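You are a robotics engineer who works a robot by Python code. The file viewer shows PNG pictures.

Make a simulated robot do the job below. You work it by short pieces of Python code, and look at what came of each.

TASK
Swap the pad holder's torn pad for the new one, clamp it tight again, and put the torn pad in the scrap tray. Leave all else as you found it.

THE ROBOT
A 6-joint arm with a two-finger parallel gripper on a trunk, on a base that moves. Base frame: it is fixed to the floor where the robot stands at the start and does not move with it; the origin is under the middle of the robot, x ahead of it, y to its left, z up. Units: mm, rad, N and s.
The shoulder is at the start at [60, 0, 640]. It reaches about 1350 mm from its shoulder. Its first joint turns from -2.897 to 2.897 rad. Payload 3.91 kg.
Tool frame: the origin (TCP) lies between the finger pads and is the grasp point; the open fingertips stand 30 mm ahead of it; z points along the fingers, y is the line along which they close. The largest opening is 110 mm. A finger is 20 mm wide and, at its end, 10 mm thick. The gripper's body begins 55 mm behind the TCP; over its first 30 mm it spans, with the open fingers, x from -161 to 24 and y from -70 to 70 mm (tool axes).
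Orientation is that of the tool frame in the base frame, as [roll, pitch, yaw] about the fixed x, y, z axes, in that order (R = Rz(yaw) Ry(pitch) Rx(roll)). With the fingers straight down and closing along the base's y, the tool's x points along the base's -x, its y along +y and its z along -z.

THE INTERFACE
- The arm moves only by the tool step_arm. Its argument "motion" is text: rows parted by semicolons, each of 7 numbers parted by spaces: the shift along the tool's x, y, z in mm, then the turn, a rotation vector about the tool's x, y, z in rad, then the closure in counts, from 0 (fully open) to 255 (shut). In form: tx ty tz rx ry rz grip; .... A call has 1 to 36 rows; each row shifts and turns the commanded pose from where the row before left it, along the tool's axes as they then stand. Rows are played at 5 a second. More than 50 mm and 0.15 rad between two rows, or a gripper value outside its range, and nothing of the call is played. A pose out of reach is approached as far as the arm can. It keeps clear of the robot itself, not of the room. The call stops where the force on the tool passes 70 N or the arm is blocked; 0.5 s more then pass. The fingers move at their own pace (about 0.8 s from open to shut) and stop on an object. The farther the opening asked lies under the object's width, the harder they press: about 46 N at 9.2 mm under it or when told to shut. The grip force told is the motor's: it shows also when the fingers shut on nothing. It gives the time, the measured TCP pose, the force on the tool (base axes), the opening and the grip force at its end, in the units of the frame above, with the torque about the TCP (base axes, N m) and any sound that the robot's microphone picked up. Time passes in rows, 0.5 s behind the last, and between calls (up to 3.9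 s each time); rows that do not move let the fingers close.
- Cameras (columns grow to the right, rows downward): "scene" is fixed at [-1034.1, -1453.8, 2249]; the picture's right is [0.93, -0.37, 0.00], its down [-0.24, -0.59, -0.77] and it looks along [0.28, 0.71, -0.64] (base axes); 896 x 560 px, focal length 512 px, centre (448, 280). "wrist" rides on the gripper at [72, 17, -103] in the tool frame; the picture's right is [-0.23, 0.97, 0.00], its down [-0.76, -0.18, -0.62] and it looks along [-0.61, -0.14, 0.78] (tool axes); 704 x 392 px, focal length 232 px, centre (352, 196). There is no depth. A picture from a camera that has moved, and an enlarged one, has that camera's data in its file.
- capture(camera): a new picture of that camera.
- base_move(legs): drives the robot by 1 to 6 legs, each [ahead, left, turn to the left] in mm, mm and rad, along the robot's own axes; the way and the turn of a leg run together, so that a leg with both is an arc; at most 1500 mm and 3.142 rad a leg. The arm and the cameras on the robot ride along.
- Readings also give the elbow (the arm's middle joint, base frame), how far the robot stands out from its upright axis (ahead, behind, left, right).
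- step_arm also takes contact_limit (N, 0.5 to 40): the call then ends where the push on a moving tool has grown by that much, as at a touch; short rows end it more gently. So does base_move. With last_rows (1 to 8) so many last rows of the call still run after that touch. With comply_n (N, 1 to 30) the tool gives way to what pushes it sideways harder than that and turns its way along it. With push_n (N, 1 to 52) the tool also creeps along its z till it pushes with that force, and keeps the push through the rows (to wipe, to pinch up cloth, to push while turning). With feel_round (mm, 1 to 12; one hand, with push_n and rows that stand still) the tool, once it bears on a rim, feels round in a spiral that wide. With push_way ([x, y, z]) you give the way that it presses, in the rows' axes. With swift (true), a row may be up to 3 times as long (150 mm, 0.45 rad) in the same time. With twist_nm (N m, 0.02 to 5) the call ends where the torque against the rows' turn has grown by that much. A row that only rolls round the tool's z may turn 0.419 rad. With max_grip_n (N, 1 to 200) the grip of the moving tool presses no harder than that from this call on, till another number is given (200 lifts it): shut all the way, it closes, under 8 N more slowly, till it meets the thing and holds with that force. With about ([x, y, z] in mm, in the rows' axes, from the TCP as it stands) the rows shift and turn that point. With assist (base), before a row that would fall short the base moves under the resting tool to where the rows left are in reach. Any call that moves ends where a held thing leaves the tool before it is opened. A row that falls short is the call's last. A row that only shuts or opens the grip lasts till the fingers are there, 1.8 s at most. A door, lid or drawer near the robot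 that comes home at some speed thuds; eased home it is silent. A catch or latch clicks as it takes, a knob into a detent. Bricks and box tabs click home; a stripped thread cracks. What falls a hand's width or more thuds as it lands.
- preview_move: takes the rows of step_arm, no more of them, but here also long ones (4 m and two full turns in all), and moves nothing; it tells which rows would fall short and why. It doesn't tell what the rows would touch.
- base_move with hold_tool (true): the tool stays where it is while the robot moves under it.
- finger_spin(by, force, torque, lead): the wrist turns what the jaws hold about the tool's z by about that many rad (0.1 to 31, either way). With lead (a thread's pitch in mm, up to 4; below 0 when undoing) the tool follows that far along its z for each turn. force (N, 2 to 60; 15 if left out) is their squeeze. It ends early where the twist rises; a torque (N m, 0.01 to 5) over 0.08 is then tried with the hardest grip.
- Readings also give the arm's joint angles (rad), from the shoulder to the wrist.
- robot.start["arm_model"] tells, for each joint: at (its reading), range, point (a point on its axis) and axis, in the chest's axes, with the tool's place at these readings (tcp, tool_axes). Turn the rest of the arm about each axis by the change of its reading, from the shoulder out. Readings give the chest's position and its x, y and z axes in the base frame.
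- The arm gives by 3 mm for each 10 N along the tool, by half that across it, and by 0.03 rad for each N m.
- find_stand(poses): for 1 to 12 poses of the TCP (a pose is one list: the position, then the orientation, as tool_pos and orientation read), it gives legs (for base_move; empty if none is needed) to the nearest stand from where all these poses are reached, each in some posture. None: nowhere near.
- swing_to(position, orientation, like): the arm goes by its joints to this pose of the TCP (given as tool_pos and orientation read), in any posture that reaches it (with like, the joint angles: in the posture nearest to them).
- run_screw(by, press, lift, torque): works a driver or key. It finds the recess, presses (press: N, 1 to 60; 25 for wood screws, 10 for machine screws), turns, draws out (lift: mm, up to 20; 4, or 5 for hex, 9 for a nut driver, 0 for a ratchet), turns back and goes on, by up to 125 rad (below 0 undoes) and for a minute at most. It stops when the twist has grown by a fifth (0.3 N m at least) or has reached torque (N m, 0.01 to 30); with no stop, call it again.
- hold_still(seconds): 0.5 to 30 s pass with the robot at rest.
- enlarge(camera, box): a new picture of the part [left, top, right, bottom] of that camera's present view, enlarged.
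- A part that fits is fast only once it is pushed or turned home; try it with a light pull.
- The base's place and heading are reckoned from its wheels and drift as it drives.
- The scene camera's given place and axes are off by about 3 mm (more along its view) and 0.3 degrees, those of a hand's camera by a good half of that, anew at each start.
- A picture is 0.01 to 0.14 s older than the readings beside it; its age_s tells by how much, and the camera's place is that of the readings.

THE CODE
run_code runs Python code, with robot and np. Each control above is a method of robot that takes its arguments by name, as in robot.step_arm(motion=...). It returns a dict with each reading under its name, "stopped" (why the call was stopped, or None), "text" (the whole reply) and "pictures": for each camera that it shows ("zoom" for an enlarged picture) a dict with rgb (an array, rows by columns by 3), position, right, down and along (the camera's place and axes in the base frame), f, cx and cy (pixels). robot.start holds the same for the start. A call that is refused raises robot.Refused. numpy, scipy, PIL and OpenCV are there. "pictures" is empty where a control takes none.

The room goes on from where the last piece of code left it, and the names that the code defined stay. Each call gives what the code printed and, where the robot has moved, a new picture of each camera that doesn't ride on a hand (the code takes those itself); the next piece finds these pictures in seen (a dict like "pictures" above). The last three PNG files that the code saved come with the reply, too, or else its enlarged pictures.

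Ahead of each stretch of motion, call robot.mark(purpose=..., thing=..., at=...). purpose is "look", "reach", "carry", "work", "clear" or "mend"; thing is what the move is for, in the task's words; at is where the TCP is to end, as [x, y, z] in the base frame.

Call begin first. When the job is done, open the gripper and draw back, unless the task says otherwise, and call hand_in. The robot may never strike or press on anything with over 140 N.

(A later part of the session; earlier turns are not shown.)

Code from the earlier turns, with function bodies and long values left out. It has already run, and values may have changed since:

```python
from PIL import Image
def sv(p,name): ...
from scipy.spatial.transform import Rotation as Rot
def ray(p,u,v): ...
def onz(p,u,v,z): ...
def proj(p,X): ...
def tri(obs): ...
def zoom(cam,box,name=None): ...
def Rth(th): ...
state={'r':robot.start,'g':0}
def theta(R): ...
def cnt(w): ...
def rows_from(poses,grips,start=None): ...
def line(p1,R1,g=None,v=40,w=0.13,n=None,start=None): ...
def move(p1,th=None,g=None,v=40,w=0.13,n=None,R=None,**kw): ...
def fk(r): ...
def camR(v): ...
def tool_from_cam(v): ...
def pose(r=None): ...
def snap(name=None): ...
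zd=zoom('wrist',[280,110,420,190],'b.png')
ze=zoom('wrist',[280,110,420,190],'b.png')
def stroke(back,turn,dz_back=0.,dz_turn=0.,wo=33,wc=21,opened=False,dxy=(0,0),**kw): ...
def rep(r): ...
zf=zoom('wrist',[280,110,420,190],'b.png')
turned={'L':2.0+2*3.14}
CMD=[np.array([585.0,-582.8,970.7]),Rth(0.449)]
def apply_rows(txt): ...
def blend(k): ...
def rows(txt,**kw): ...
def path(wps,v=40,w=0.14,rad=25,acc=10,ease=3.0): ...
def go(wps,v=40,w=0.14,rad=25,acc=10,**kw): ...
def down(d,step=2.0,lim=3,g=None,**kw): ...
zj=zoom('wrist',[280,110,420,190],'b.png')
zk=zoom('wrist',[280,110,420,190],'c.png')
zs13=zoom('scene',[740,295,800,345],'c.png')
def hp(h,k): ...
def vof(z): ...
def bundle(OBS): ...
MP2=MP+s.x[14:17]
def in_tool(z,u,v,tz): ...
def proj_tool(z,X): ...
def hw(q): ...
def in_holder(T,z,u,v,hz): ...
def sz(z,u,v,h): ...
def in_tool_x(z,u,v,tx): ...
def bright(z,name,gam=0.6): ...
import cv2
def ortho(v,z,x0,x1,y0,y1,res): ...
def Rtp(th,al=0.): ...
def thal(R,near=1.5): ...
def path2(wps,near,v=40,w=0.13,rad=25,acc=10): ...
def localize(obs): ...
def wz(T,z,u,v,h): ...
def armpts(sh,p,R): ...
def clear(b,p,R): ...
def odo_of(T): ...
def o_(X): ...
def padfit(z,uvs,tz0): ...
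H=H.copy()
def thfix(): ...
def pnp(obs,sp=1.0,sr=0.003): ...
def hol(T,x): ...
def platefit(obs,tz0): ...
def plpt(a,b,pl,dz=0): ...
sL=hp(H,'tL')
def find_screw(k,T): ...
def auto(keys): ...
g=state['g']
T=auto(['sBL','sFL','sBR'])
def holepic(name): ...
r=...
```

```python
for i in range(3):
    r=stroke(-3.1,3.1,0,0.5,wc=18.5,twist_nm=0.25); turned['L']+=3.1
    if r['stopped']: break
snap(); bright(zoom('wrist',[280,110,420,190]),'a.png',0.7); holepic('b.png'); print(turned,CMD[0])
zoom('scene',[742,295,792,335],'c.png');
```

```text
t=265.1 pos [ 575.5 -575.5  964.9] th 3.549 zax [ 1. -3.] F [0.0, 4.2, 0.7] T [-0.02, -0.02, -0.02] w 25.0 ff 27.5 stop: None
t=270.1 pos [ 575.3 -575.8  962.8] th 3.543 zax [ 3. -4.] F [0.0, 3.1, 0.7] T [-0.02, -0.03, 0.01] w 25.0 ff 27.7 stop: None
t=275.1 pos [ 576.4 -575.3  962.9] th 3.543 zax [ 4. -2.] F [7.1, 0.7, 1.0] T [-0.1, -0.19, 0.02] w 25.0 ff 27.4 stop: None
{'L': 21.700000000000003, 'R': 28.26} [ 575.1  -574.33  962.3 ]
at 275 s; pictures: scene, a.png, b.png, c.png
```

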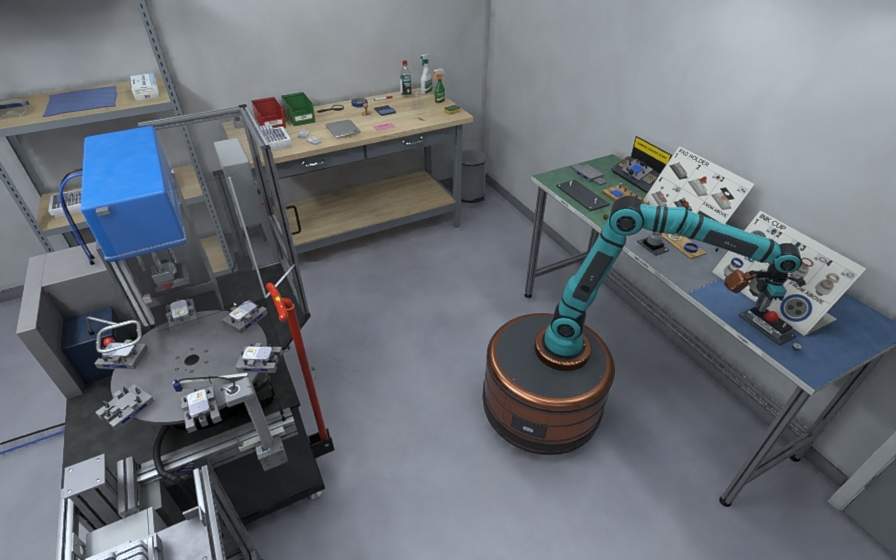

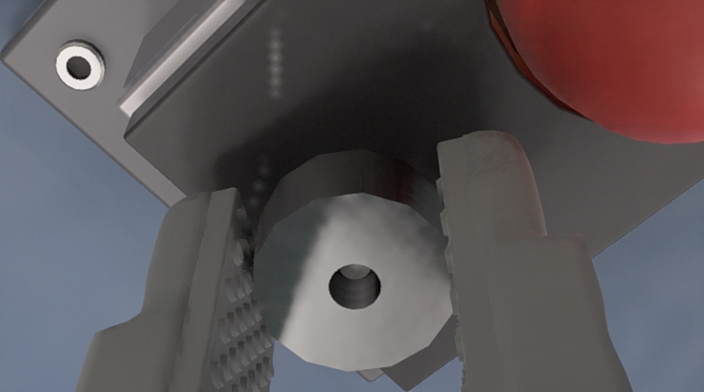

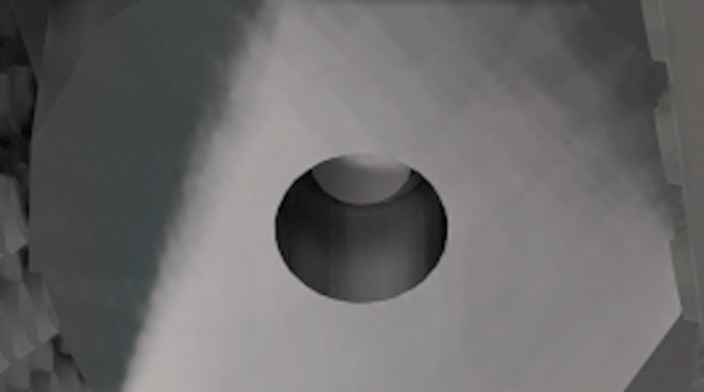

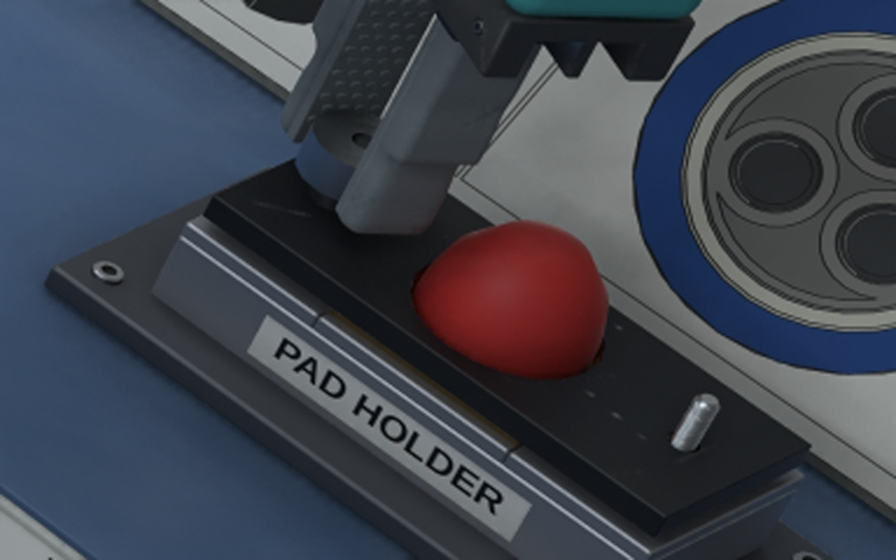

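```python
def slow_stroke(back,turn,step,wc,dz=0.4,dxy=(0,0),**kw):
    L=['0 0 0 0 0 0 %d'%cnt(33)]; n=int(np.ceil(abs(back)/0.415)); R=pose()[1]
    for i in range(n):
        t=R.T@np.array([dxy[0],dxy[1],0])/n; L.append('%.3f %.3f 0 0 0 %.5f %d'%(t[0],t[1],back/n,cnt(33))); R=R@Rot.from_rotvec([0,0,back/n]).as_matrix()
    L.append('0 0 0 0 0 0 %d'%cnt(wc)); n=int(np.ceil(turn/step))
    L+=['0 0 %.3f 0 0 %.5f %d'%(dz/n,turn/n,cnt(wc))]*n
    return rows('; '.join(L),**kw)
r=slow_stroke(-3.08,3.08,0.2,0,twist_nm=0.15,dxy=(0.2,0.1))
snap(); bright(zoom('wrist',[280,110,420,190]),'a.png',0.7); holepic('b.png'); print(turned,CMD[0])
zoom('scene',[742,295,792,335],'c.png');
```

```text
t=282.3 pos [ 575.6 -575.7  962.2] th 3.546 zax [ 2. -0.] F [3.8, 1.1, 0.4] T [-0.02, -0.04, 0.03] w 24.5 ff 45.6 stop: None
{'L': 21.700000000000003, 'R': 28.26} [ 575.3  -574.23  961.9 ]
at 282 s; pictures: scene, a.png, b.png, c.png
```

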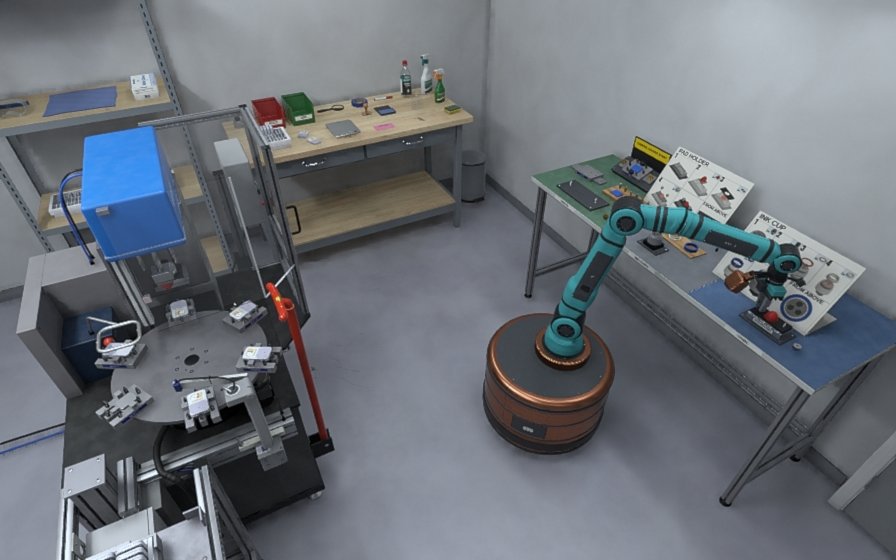

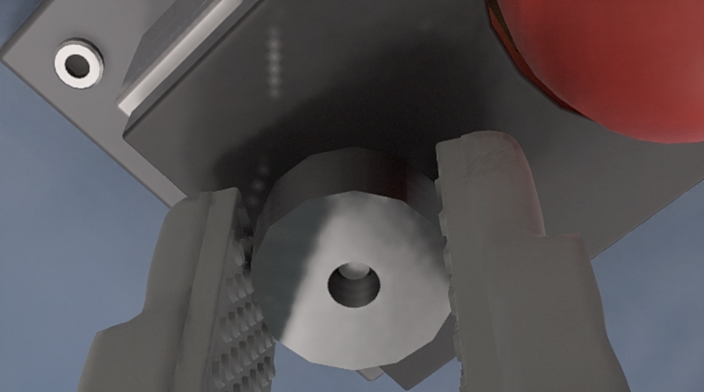

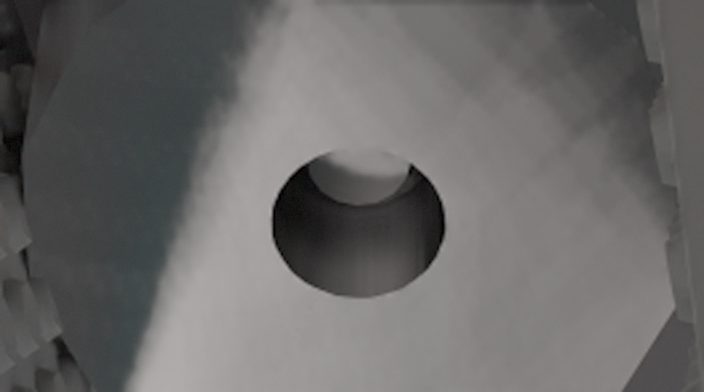

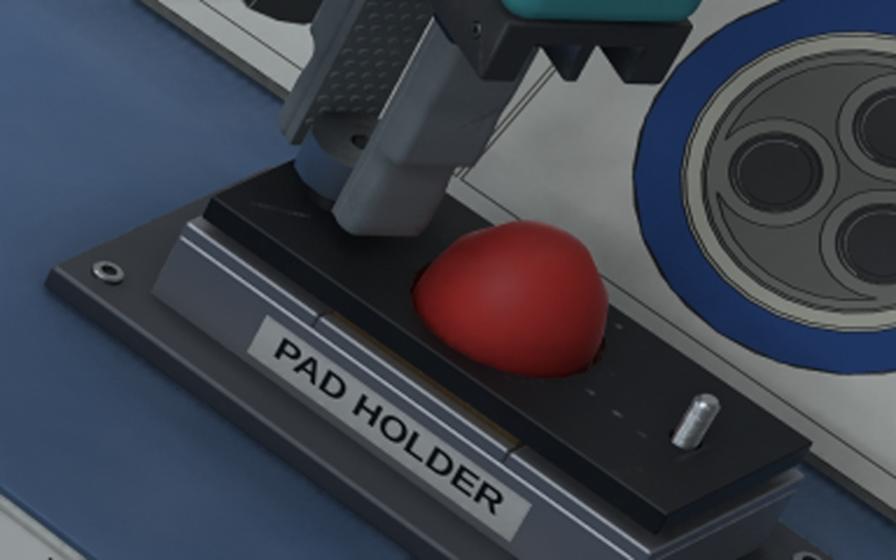

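```python
turned['L']+=3.08
zs50=zoom('scene',[740,295,800,345]); 
A=(255*(zs13['rgb']/255.)**0.55).astype(np.uint8); B=(255*(zs50['rgb']/255.)**0.55).astype(np.uint8)
def crop(I,b,k=3): return cv2.resize(I[b[1]:b[3],b[0]:b[2]],None,fx=k,fy=k,interpolation=cv2.INTER_CUBIC)
Image.fromarray(np.vstack([np.hstack([crop(A,[560,330,720,460]),crop(B,[560,330,720,460])]),np.hstack([crop(A,[180,100,340,230]),crop(B,[180,100,340,230])])])).save('a.png'); sv(zs50,'b.png')
```

```text
at 282 s; pictures: a.png, b.png
```

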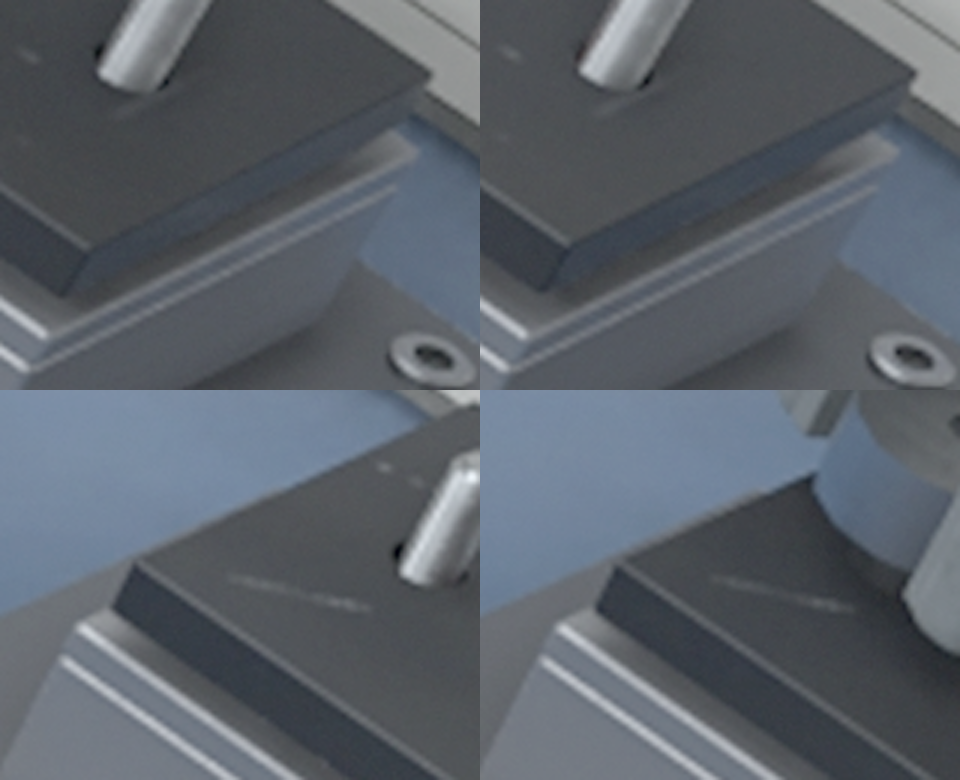

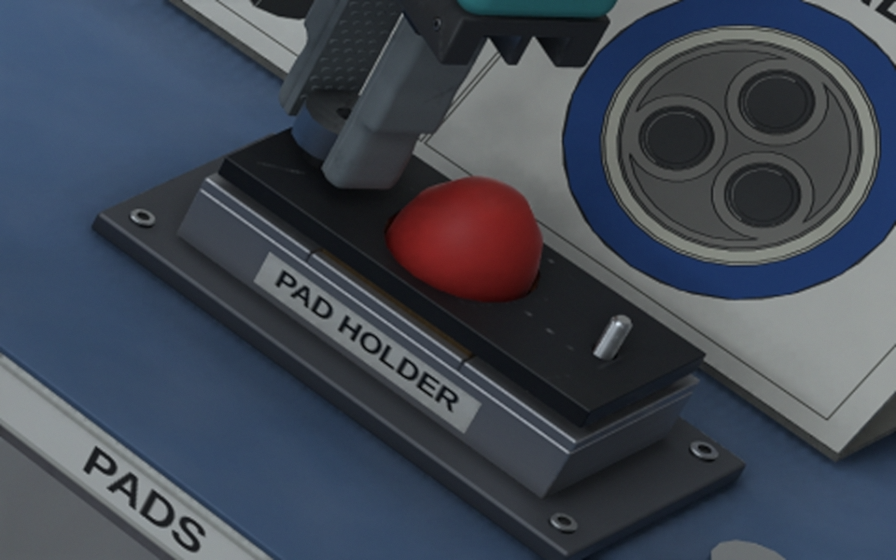

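```python
robot.mark(purpose='clear',thing='left thumb nut',at=[575,-575,1000])
rows('0 0 0 0 0 0 %d'%cnt(34)); axisL=CMD[0].copy()
robot.mark(purpose='reach',thing='right thumb nut',at=[583.5,-753.4,917])
c0=CMD[0].copy()
r=rows(path2([(c0+[0,0,42],3.45,0,34),([583.5,-753.4,1000],1.6,0,40),([583.5,-753.4,936],1.456,0,40)],near=3.5,rad=18,acc=12,w=0.145))
v51=snap(); zk1=zoom('wrist',[280,100,420,180]); bright(zk1,'a.png',0.7); print(pose()[0],CMD[0])
T51=auto(['sBR','sFR']); print(T51[0])
zs51=zoom('scene',[740,295,800,345],'c.png');
```

```text
t=283.6 pos [ 575.2 -575.3  962.5] th 3.548 zax [ 3. -1.] F [-0.5, -0.5, 0.0] T [-0.04, -0.01, 0.03] w 33.5 ff 0.1 stop: None
   | mean force: [-0.26, -0.03, -0.97]
t=287.7 pos [ 582.3 -756.3  936.9] th 1.455 zax [-0.  7.] F [0.8, -0.3, -0.2] T [-0.02, 0.01, -0.02] w 39.6 ff 0.0 stop: None
[ 582.69 -755.46  936.54] [ 583.2  -754.12  936.23]
['sBR', 'sFR']
pnp res [-0.2 -0.1  0.1  0.  -1.3  0.1 -0.6 -0.1  0.2  0.3]
[ 581.67 -755.37  936.1 ]
at 288 s; pictures: scene, a.png, c.png
```

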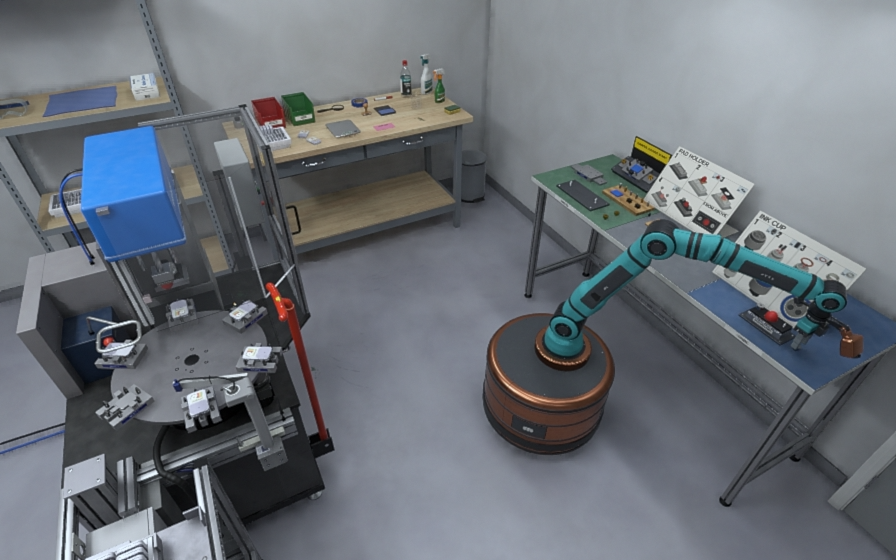

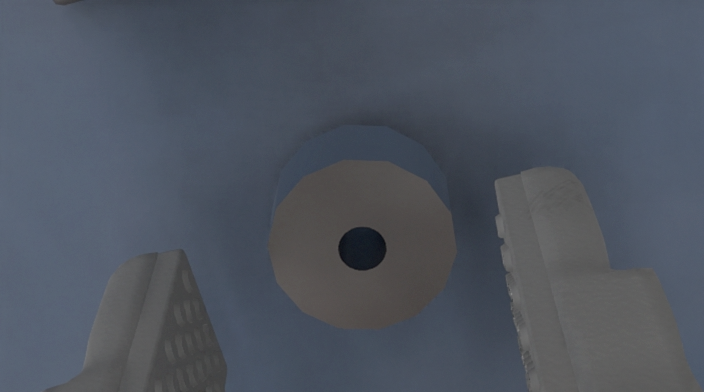

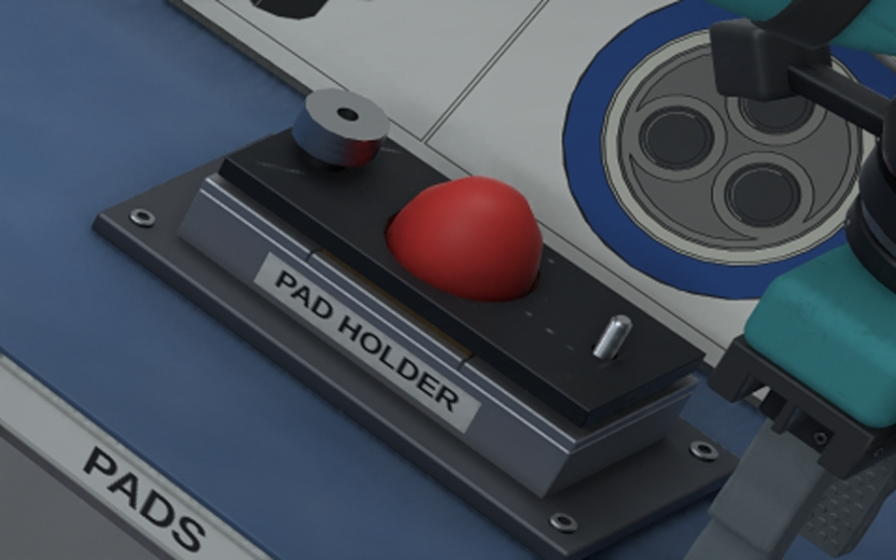

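```python
for tz in (38,39,40): print(in_tool(zk1,362.3,248,tz),np.linalg.norm(in_tool(zk1,268,246,tz)-in_tool(zk1,457,250,tz)))
d=in_tool(zk1,362.3,248,39)-[0,0.45,20.5]; print(d)
g=state['g']
r=rows('%.2f %.2f %.2f 0 0 0 %d; 0 0 %.2f 0 0 0 %d; 0 0 %.2f 0 0 0 %d'%(d[0]*0.6,d[1]*0.6,d[2]*0.35,g,d[2]*0.4,cnt(37),d[2]*0.25,cnt(34)))
snap(); zk2=zoom('wrist',[280,110,420,190]); bright(zk2,'c.png',0.7)
r=rows('0 0 0 0 0 0 %d'%cnt(18))
sR=hp(H,'tR'); print(sR)
robot.mark(purpose='carry',thing='right thumb nut, onto its stud',at=[float(sR[0]),float(sR[1]),968])
c0=CMD[0].copy()
if r['finger_force']>10 and r['width']>21:
    r=rows(path2([(c0+[0,0,80],1.35,0,None),([sR[0]+0.4,sR[1]-0.3,1000],0.55,0,None),([sR[0]+0.4,sR[1]-0.3,983.5],0.45,0,None)],near=1.5,rad=20,acc=8))
    v52=snap('b.png'); zk3=zoom('wrist',[280,100,420,190]); bright(zk3,'a.png',0.7); print(pose()[0],CMD[0])
    T=auto(['sBL','sFL','sFR','sBR']); print('stud in tool',T[1].T@(hp(H,'tR')-T[0]),CMD[0])
```

```text
[ 1.39  1.98 38.  ] 25.8032308241266
[ 0.88  1.86 39.  ] 25.987038028562175
[ 0.38  1.75 40.  ] 26.170845232997745
[ 0.88  1.41 18.5 ]
t=289.1 pos [ 583.6 -753.6  917.8] th 1.456 zax [-3.  2.] F [-0.2, -0.4, 0.0] T [0.02, -0.04, -0.01] w 33.3 ff 0.0 stop: None
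t=289.9 pos [ 583.8 -753.6  917.5] th 1.456 zax [-5.  3.] F [-0.4, -1.1, 0.4] T [-0.01, 0.01, -0.01] w 23.4 ff 22.8 stop: None
   | mean force: [0.12, 0.6, 0.14]
[ 586.72 -678.61  938.58]
t=293.0 pos [ 588.9 -678.4  983.7] th 0.450 zax [-4.  3.] F [-0.5, 0.1, -0.6] T [0.02, -0.05, 0.0] w 23.4 ff 23.0 stop: None
[ 588.08 -679.46  984.14] [ 587.56 -678.78  983.55]
['sBL', 'sFR', 'sBR']
pnp res [-1.1  0.7 -6.2  0.7  8.9 -2.1  0.1  0.9 -1.6 -1.7  1.4  3.8]
stud in tool [ 1.06 -0.32 44.26] [ 587.56 -678.78  983.55]
at 293 s; pictures: scene, c.png, b.png, a.png
```

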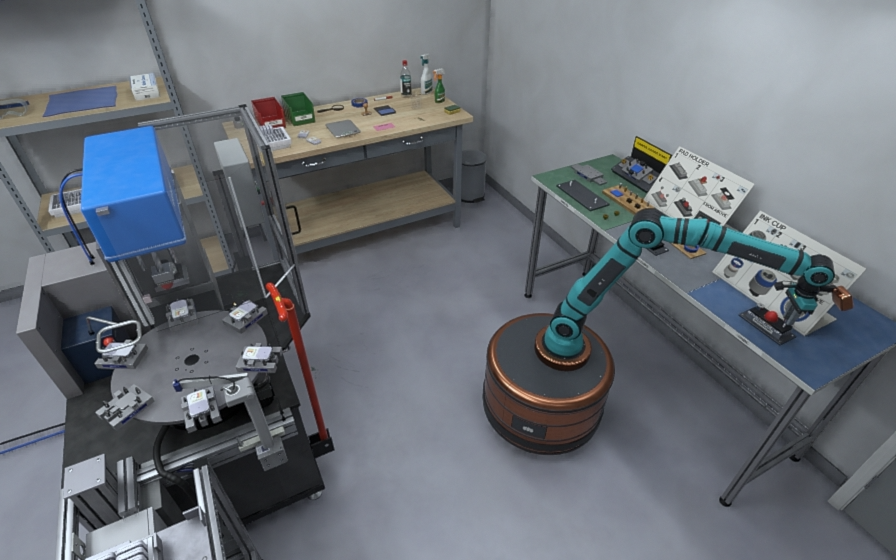

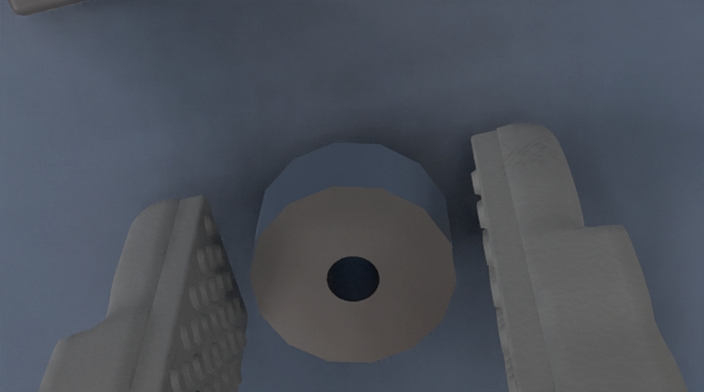

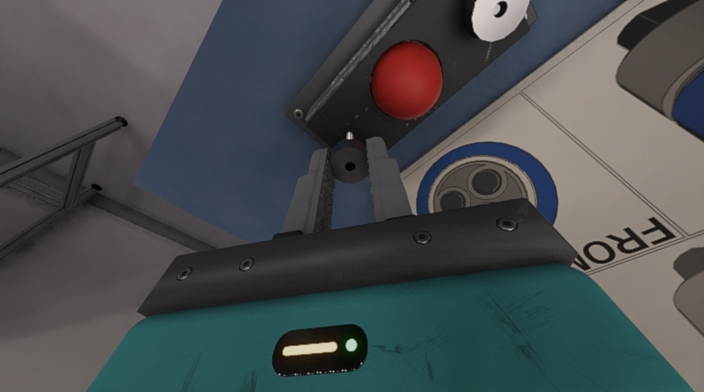

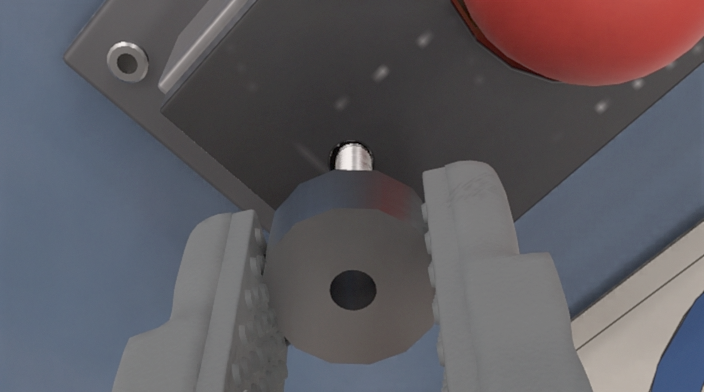

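```python
zk6=zoom('wrist',[450,0,570,68]); bright(zk6,'a.png',0.8)
T=auto(['sBL','sFR']); print('stud in tool',T[1].T@(hp(H,'tR')-T[0]))
print(proj_tool(zk6,T[1].T@(hp(H,'nutL')-T[0])),proj_tool(zk6,T[1].T@(hp(H,'sBL')-T[0])),proj_tool(zk3,T[1].T@(hw([0,-52,0])-T[0])),proj_tool(zk3,T[1].T@(hw([0,-52,0])-T[0])+[2.92,0.68,0]))
for tz in (20,20.5,21): print(in_tool(zk3,353.2,290,tz))
```

```text
['sBL', 'sFR']
pnp res [-0.4 -0.8  0.4  0.8 -0.9 -0.  -0.7 -0.7  0.4  2.8]
stud in tool [ 0.7   0.52 44.99]
[308.83  69.24] [428.46 123.42] [353.84 165.9 ] [353.77 149.28]
[ 0.2   0.53 20.  ]
[-0.1   0.46 20.5 ]
[-0.39  0.39 21.  ]
at 293 s; pictures: a.png
```

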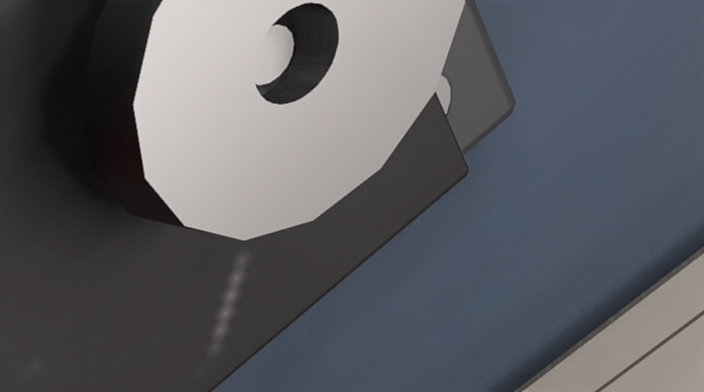

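```python
T=pnp([(zk3,126.5,63.5,'sFR'),(zk6,297,53.5,'nutL'),(zk3,354.5,143.5,hw([0,-52,0])+pose()[1]@[2.92,0.68,0])],sp=0.8,sr=0.002)
st=T[1].T@(hp(H,'tR')-T[0]); print('stud in tool',st)
T=pnp([(zk3,126.5,63.5,'sFR'),(zk6,297,53.5,'nutL')],sp=0.8,sr=0.002)
st=T[1].T@(hp(H,'tR')-T[0]); print('stud in tool',st)
```

```text
pnp res [ 0.5 -1.1  0.3  0.2 -1.2  0.7 -0.4 -0.5  0.8  0.8  0.3 -1.2]
stud in tool [ 1.12  0.58 46.17]
pnp res [-0.5 -0.7  0.2  0.3 -0.3 -0.2  0.4  0.3  0.5 -1.2]
stud in tool [ 1.16  0.38 45.85]
at 293 s; pictures: none, as the robot has not moved
```

```python
g=state['g']
r=rows('0.75 0 3.8 0 0 0 %d'%g)
snap(); zk3=zoom('wrist',[280,100,420,190]); bright(zk3,'a.png',0.7); zk6=zoom('wrist',[450,0,570,68]); bright(zk6,'b.png',0.8)
T=auto(['sFR']); print('stud in tool',T[1].T@(hp(H,'tR')-T[0]),CMD[0])
```

```text
t=293.9 pos [ 587.4 -679.9  980.3] th 0.451 zax [-4.  5.] F [0.1, -0.6, -0.5] T [-0.04, -0.02, 0.01] w 23.4 ff 22.9 stop: None
['sFR']
pnp res [-0.  -0.1 -0.6  0.4 -0.2  0.1  0.1 -0.1]
stud in tool [ 0.38  0.63 41.7 ] [ 587.01 -678.82  979.89]
at 294 s; pictures: scene, a.png, b.png
```

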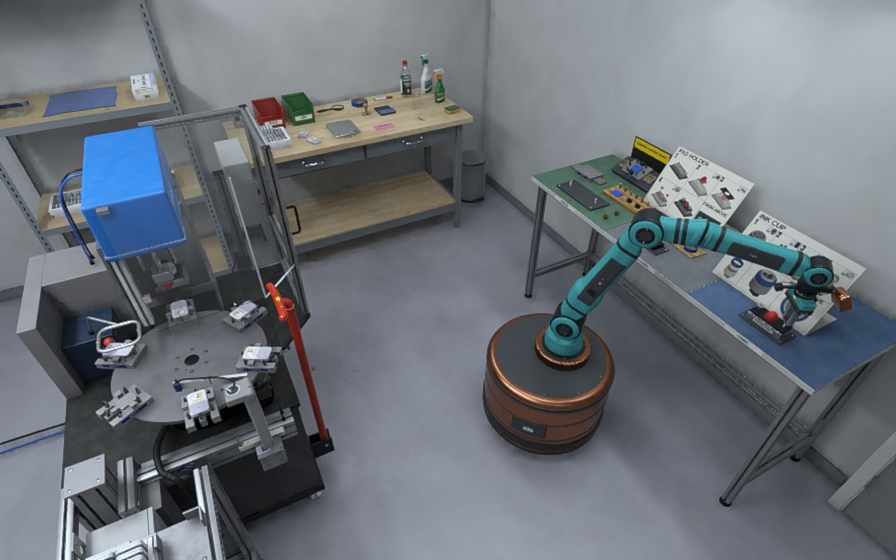

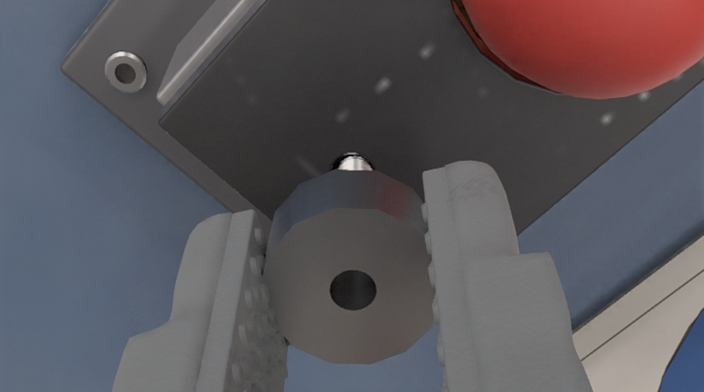

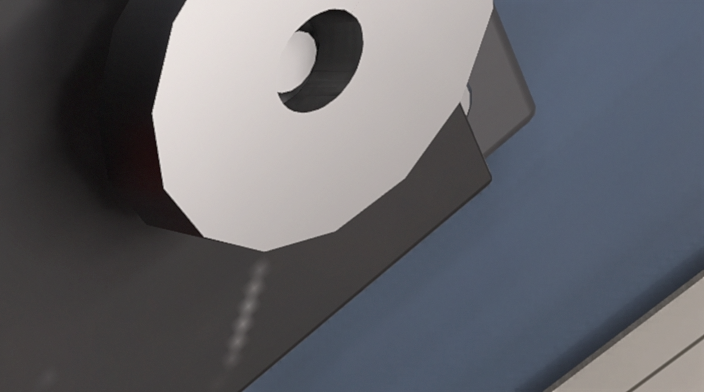

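```python
r=rows('0.3 0.1 1.5 0 0 0 %d; '%g+'; '.join(['0 0 1.8 0 0 0 %d'%g]*8),contact_limit=4)
snap(); T=auto(['sFR']); print('stud in tool',T[1].T@(hp(H,'tR')-T[0]),CMD[0]); bright(zoom('wrist',[280,110,420,190]),'a.png',0.7); zoom('scene',[760,300,805,345],'b.png');
```

```text
t=296.0 pos [ 587.7 -678.   969.8] th 0.451 zax [-3.  7.] F [0.3, 2.3, -0.2] T [0.06, 0.0, -0.01] w 23.4 ff 23.0 stop: stopped in row 8: the force on the tool changed by as much as was asked; the commanded pose now lies on the row's line, as far along as the tool got
   | stopped in row 8: the force on the tool changed by as much as was asked; the commanded pose now lies on the row's line, as far along as the tool got
['sFR']
pnp res [-0.2 -0.1 -1.2 -0.5  0.1 -0.1  0.2 -0.1]
stud in tool [-0.45  0.42 31.44] [ 587.7 -678.   969.8]
at 296 s; pictures: scene, a.png, b.png
```

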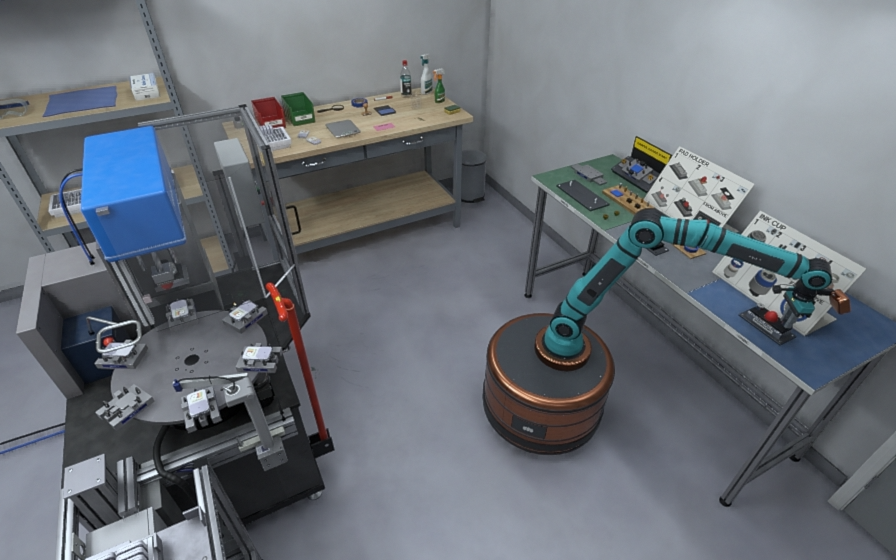

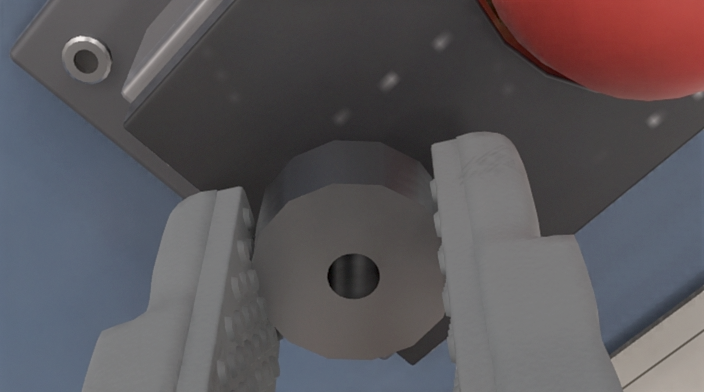

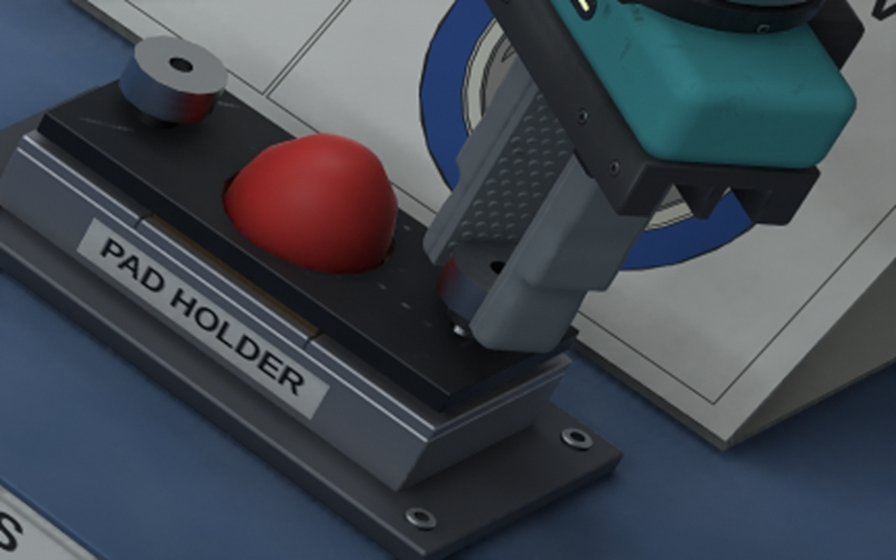

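```python
robot.mark(purpose='work',thing='right thumb nut, screwed on',at=[float(sR[0]),float(sR[1]),964])
r=rows('0 0.2 1.6 0 0 0.1 %d; 0 0 1.5 0 0 0.2 %d; '%(g,g)+'; '.join(['0 0 0.15 0 0 0.4 %d'%g]*7),twist_nm=0.3); turned['R']=3.1
snap(); holepic('a.png')
if not r['stopped']:
    r=stroke(-3.1,3.1,-0.7,1.2,wc=18.5,twist_nm=0.3); turned['R']+=3.1
snap(); holepic('b.png'); bright(zoom('wrist',[280,110,420,190]),'c.png',0.7); print(turned,CMD[0])
T=auto(['sFR','sBR']); print('stud in tool',T[1].T@(hp(H,'tR')-T[0]))
```

```text
t=298.3 pos [ 587.8 -679.3  966.7] th 3.553 zax [-0. -3.] F [-0.1, 3.8, 3.2] T [0.0, 0.01, 0.01] w 23.4 ff 23.1 stop: None
t=303.7 pos [ 587.6 -679.3  966.2] th 3.552 zax [ 2. -1.] F [-0.4, 2.8, 1.7] T [0.0, -0.01, 0.0] w 23.4 ff 23.1 stop: None
{'L': 24.78, 'R': 6.2} [ 587.77 -677.79  965.15]
['sFR', 'sBR']
pnp res [ 0.   0.7  0.1 -0.3 -1.4  0.4  1.4 -0.   0.5 -0.5]
stud in tool [-0.3   0.27 29.14]
at 304 s; pictures: scene, a.png, b.png, c.png
```

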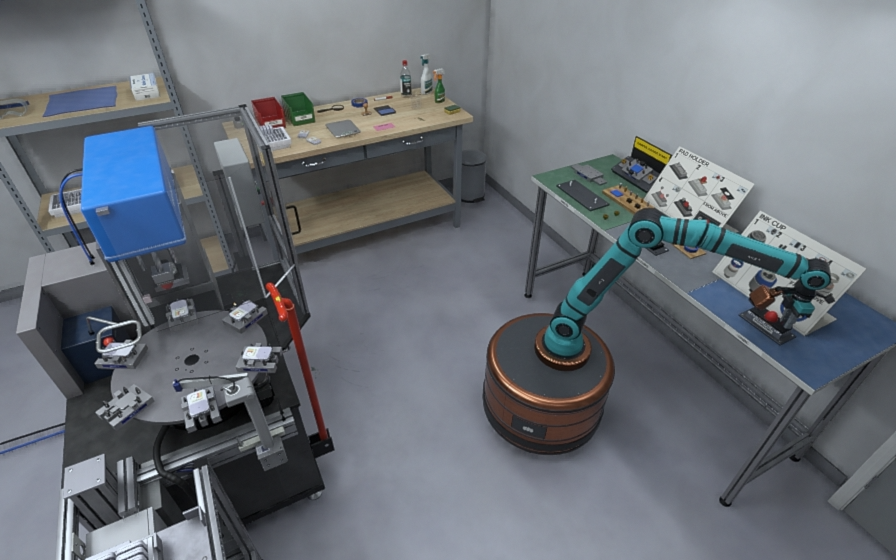

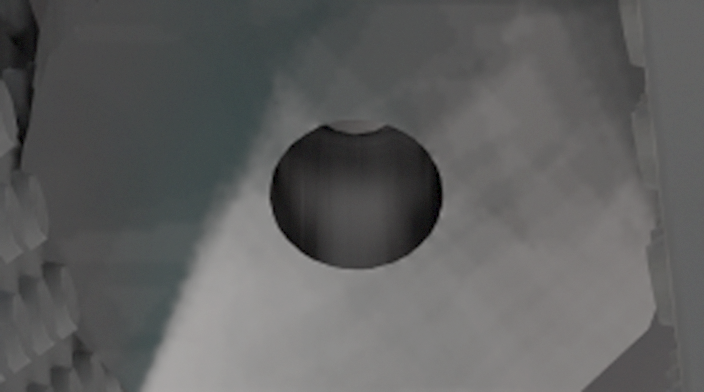

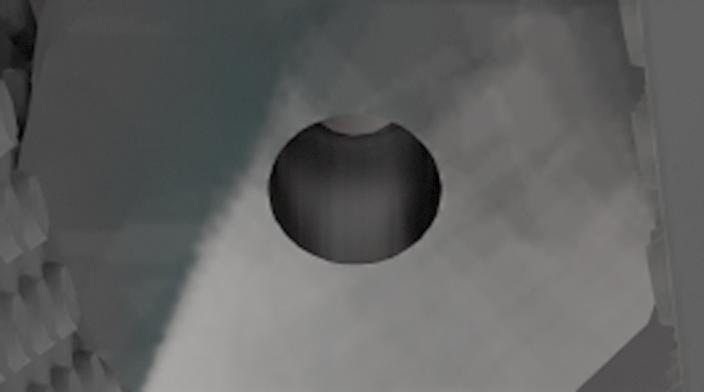

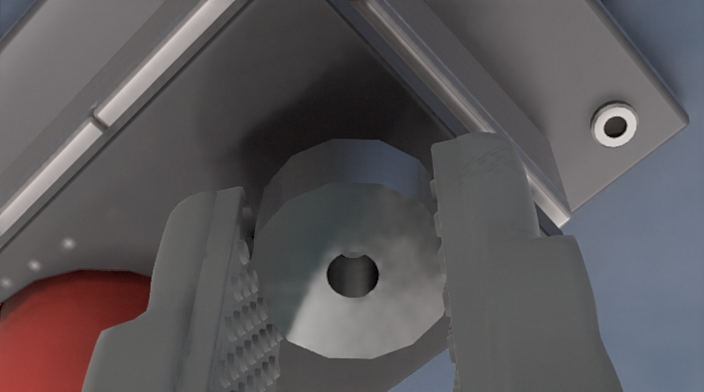

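```python
for i in range(5):
    r=stroke(-3.1,3.1,0,0.5,wc=18.5,dxy=(0,0.3) if i==0 else (0,0),twist_nm=0.25); turned['R']+=3.1
    if r['stopped']: break
snap(); holepic('a.png')
if not r['stopped']:
    r=slow_stroke(-3.1,3.1,0.2,0,twist_nm=0.15)
snap(); holepic('b.png'); bright(zoom('wrist',[280,110,420,190]),'c.png',0.7); print(turned,CMD[0])
```

```text
t=309.0 pos [ 585.5 -678.9  965.1] th 3.555 zax [1. 1.] F [-1.4, 3.2, 2.5] T [-0.04, -0.02, 0.02] w 23.4 ff 23.1 stop: None
t=314.1 pos [ 587.  -678.1  964.7] th 3.555 zax [2. 1.] F [-0.1, 2.1, 3.8] T [-0.02, -0.01, 0.02] w 23.4 ff 23.0 stop: None
t=319.6 pos [ 587.4 -678.9  965.3] th 3.553 zax [2. 1.] F [-0.7, 2.6, 1.5] T [-0.04, -0.03, 0.03] w 23.4 ff 23.2 stop: None
t=324.7 pos [ 587.3 -679.   962.1] th 3.550 zax [ 3. -4.] F [4.1, 0.5, 1.8] T [-0.02, -0.04, 0.02] w 23.4 ff 22.8 stop: None
t=330.1 pos [ 586.9 -678.8  962.4] th 3.550 zax [ 1. -3.] F [-1.3, -0.6, 2.4] T [-0.18, 0.1, 0.01] w 23.4 ff 23.0 stop: None
t=336.7 pos [ 586.9 -678.3  963. ] th 3.544 zax [ 3. -2.] F [-1.7, 0.4, 1.7] T [-0.05, -0.01, 0.1] w 23.0 ff 46.3 stop: None
{'L': 24.78, 'R': 21.700000000000003} [ 587.38 -677.93  962.4 ]
at 337 s; pictures: scene, a.png, b.png, c.png
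```

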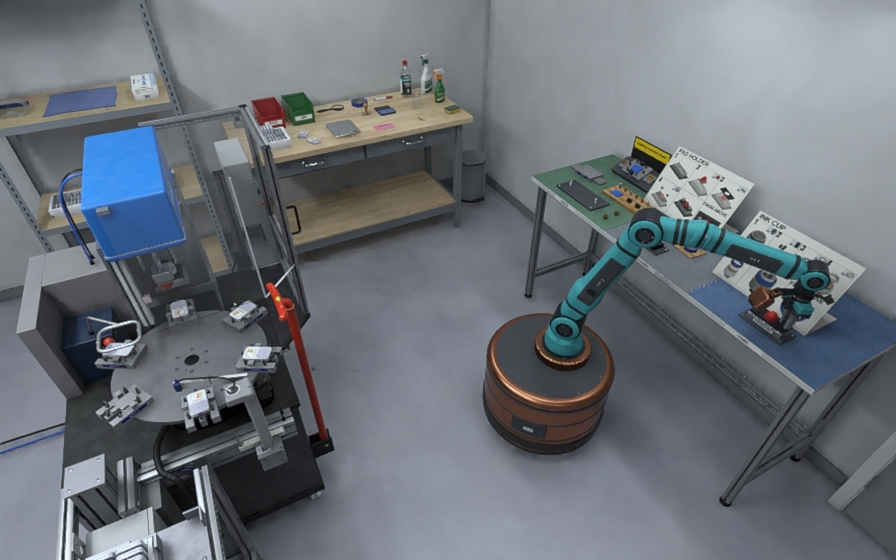

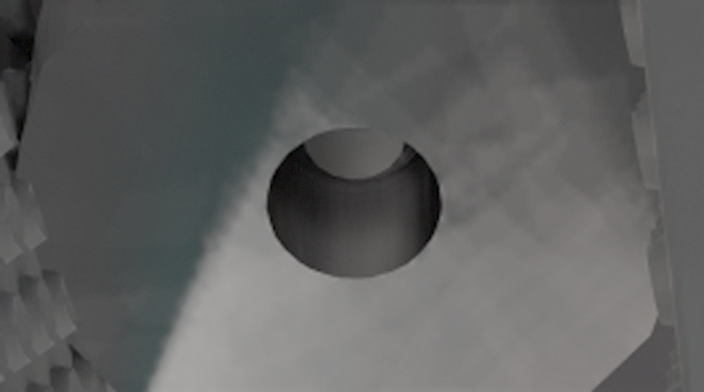

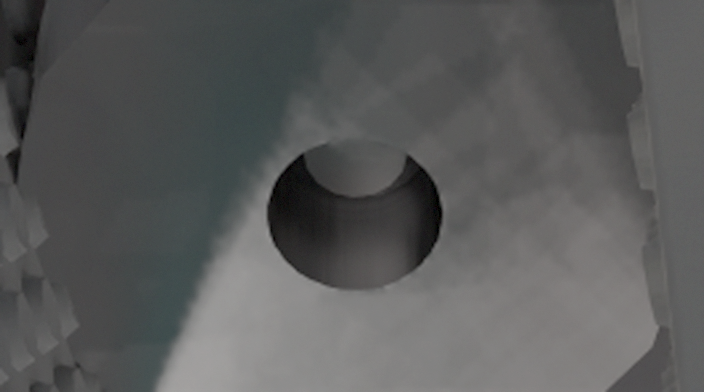

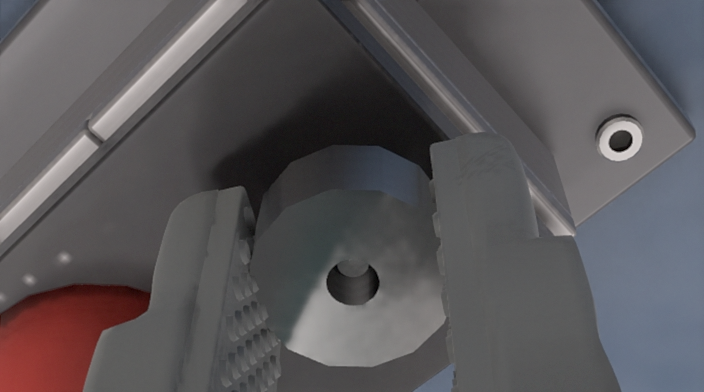

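```python
robot.mark(purpose='work',thing='right thumb nut, tightened',at=[float(sR[0]),float(sR[1]),963])
r=slow_stroke(-1.35,1.0,0.04,0,dz=0.0,twist_nm=0.4)
snap(); holepic('b.png'); bright(zoom('wrist',[280,110,420,190]),'c.png',0.7); print(CMD[0])
zoom('scene',[740,295,800,345],'a.png');
```

```text
t=344.1 pos [ 587.4 -678.5  963.2] th 3.188 zax [0. 2.] F [4.1, 0.6, -0.4] T [-0.03, -0.07, 0.16] w 24.2 ff 46.6 stop: None
[ 587.38 -677.93  962.4 ]
at 344 s; pictures: scene, b.png, c.png, a.png
```

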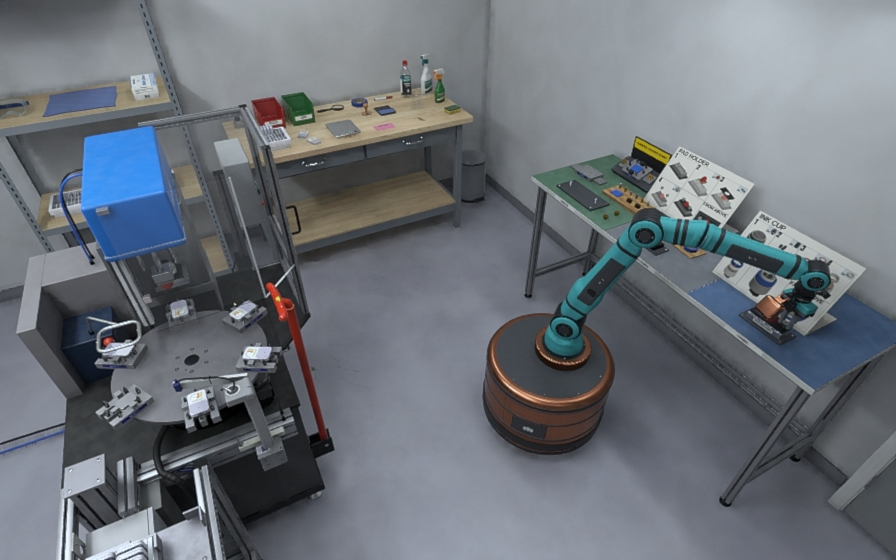

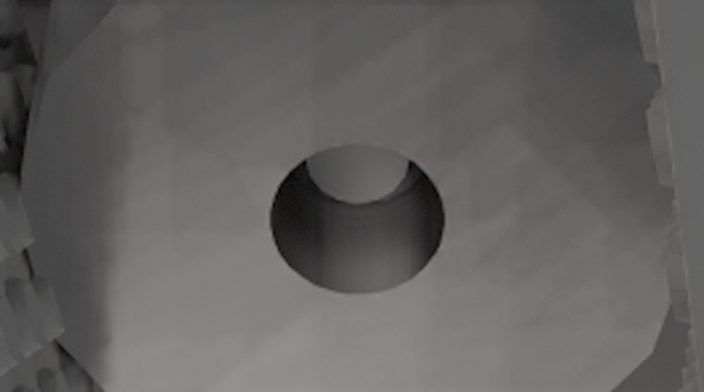

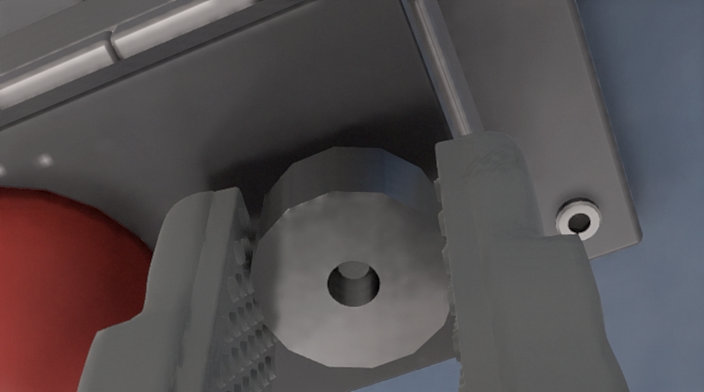

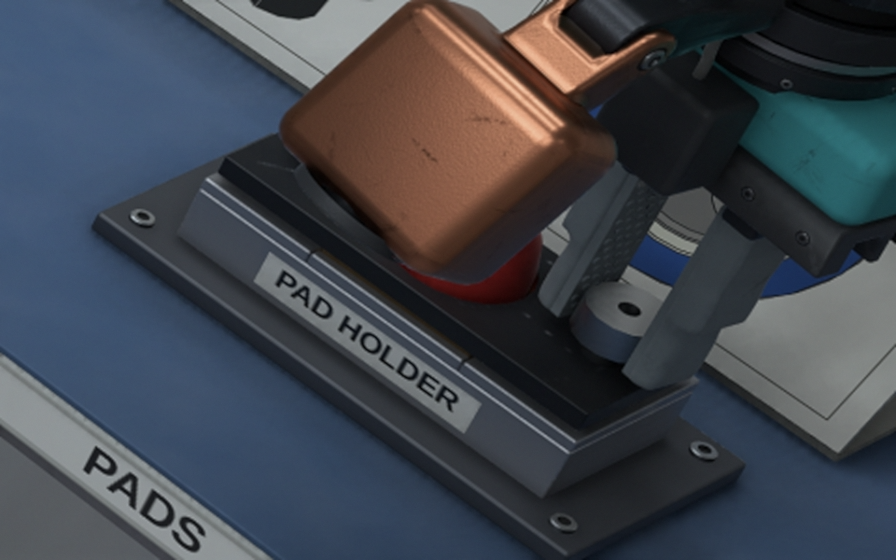

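```python
znow=zoom('wrist',[280,110,420,190])
def prof(z,u,v):
    G=z['rgb'].astype(float).mean(2); P=G[int(v)-30:int(v)+30,int(u)-2:int(u)+3].mean(1); d=np.diff(P); y=np.arange(len(d))+int(v)-30+1.0
    def cen(lo,hi,sg):
        m=(y>v+lo)&(y<v+hi); dd=np.where(m,sg*d,0); i=np.argmax(dd); w=np.clip(dd[i-2:i+3],0,None); return (w*y[i-2:i+3]).sum()/w.sum()
    e=cen(-12,0,-1); b=cen(18,27,1)
    # depth of the stud's top under the nut's top, from the two far edges
    B=in_tool(z,u,b,20); dirv=(MP2-B)[:2]; dirv/=np.linalg.norm(dirv)
    dep=[tz-20 for tz in np.arange(20,32,0.01) if (in_tool(z,u,e,tz)-B)[:2]@dirv<1.3][0]
    return round(e,2),round(b,2),round(b-e,2),round(dep,2)
print('L start',prof(zd,371,285)); print('L -2rad',prof(ze,359.5,283)); print('L -5.1rad',prof(zf,352.5,278.3))
print('R start',prof(zj,347,273),prof(zk,350.5,274.5)); print('R now',prof(znow,354,284))
Image.fromarray(np.hstack([crop((255*(z['rgb']/255.)**0.55).astype(np.uint8),[int(u)-35,int(v)-35,int(u)+35,int(v)+35],4) for z,u,v in ((zd,371,285),(zk,350.5,274.5),(znow,354,284))])).save('a.png')
```

```text
L start (np.float64(279.37), np.float64(307.76), np.float64(28.39), np.float64(4.77))
L -2rad (np.float64(277.2), np.float64(305.84), np.float64(28.65), np.float64(4.84))
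L -5.1rad (np.float64(270.26), np.float64(298.44), np.float64(28.18), np.float64(4.72))
R start (np.float64(267.94), np.float64(296.27), np.float64(28.34), np.float64(4.76)) (np.float64(269.17), np.float64(297.62), np.float64(28.45), np.float64(4.79))
R now (np.float64(279.08), np.float64(306.73), np.float64(27.64), np.float64(4.59))
at 344 s; pictures: a.png
```

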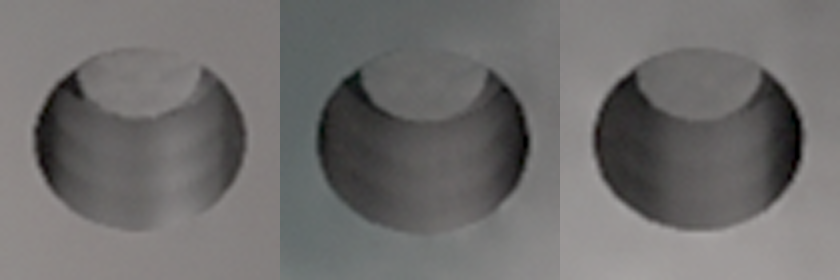

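```python
r=rows('; '.join(['0 0 0 0 0 0.05 255']*9+['0 0 0 0 0 0 255']*2),twist_nm=0.2)
print(r['text'])
snap(); holepic('b.png'); znow=zoom('wrist',[280,110,420,190]); bright(znow,'c.png',0.7); print(prof(znow,354,284))
```

```text
t=347.6 pos [ 587.3 -678.6  963.2] th 3.638 zax [-1.  1.] F [4.5, 0.7, 1.1] T [0.04, -0.11, 0.21] w 24.2 ff 46.2 stop: None
   | mean force: [4.24, 0.71, 2.01]
clock: 347.6
tool_pos: [587.3, -678.6, 963.2]
orientation: [-3.141, 0.001, -0.496]
force: [4.5, 0.7, 1.1]
mean force: [4.24, 0.71, 2.01]
torque: [0.04, -0.11, 0.21]
width: 24.2
finger_force: 46.2
joint angles: [0.822, 0.274, 0.0, 1.431, 0.002, 1.433, 2.831]
elbow: [204.9, -283.6, 1197.5]
joints allow a turn about the tool's z of: [0.175, -5.76]
robot x, y, heading: [4.9, -132.1, 0.015]
stands out: [658.0, 305.0, 305.0, 630.0]
chest position: [65.3, -132.5, 639.7]
chest axes: [[0.9999, 0.0141, -0.0035], [-0.0141, 0.9999, 0.0023], [0.0035, -0.0023, 1.0]]
(np.float64(279.16), np.float64(306.62), np.float64(27.45), np.float64(4.54))
at 348 s; pictures: scene, b.png, c.png
```

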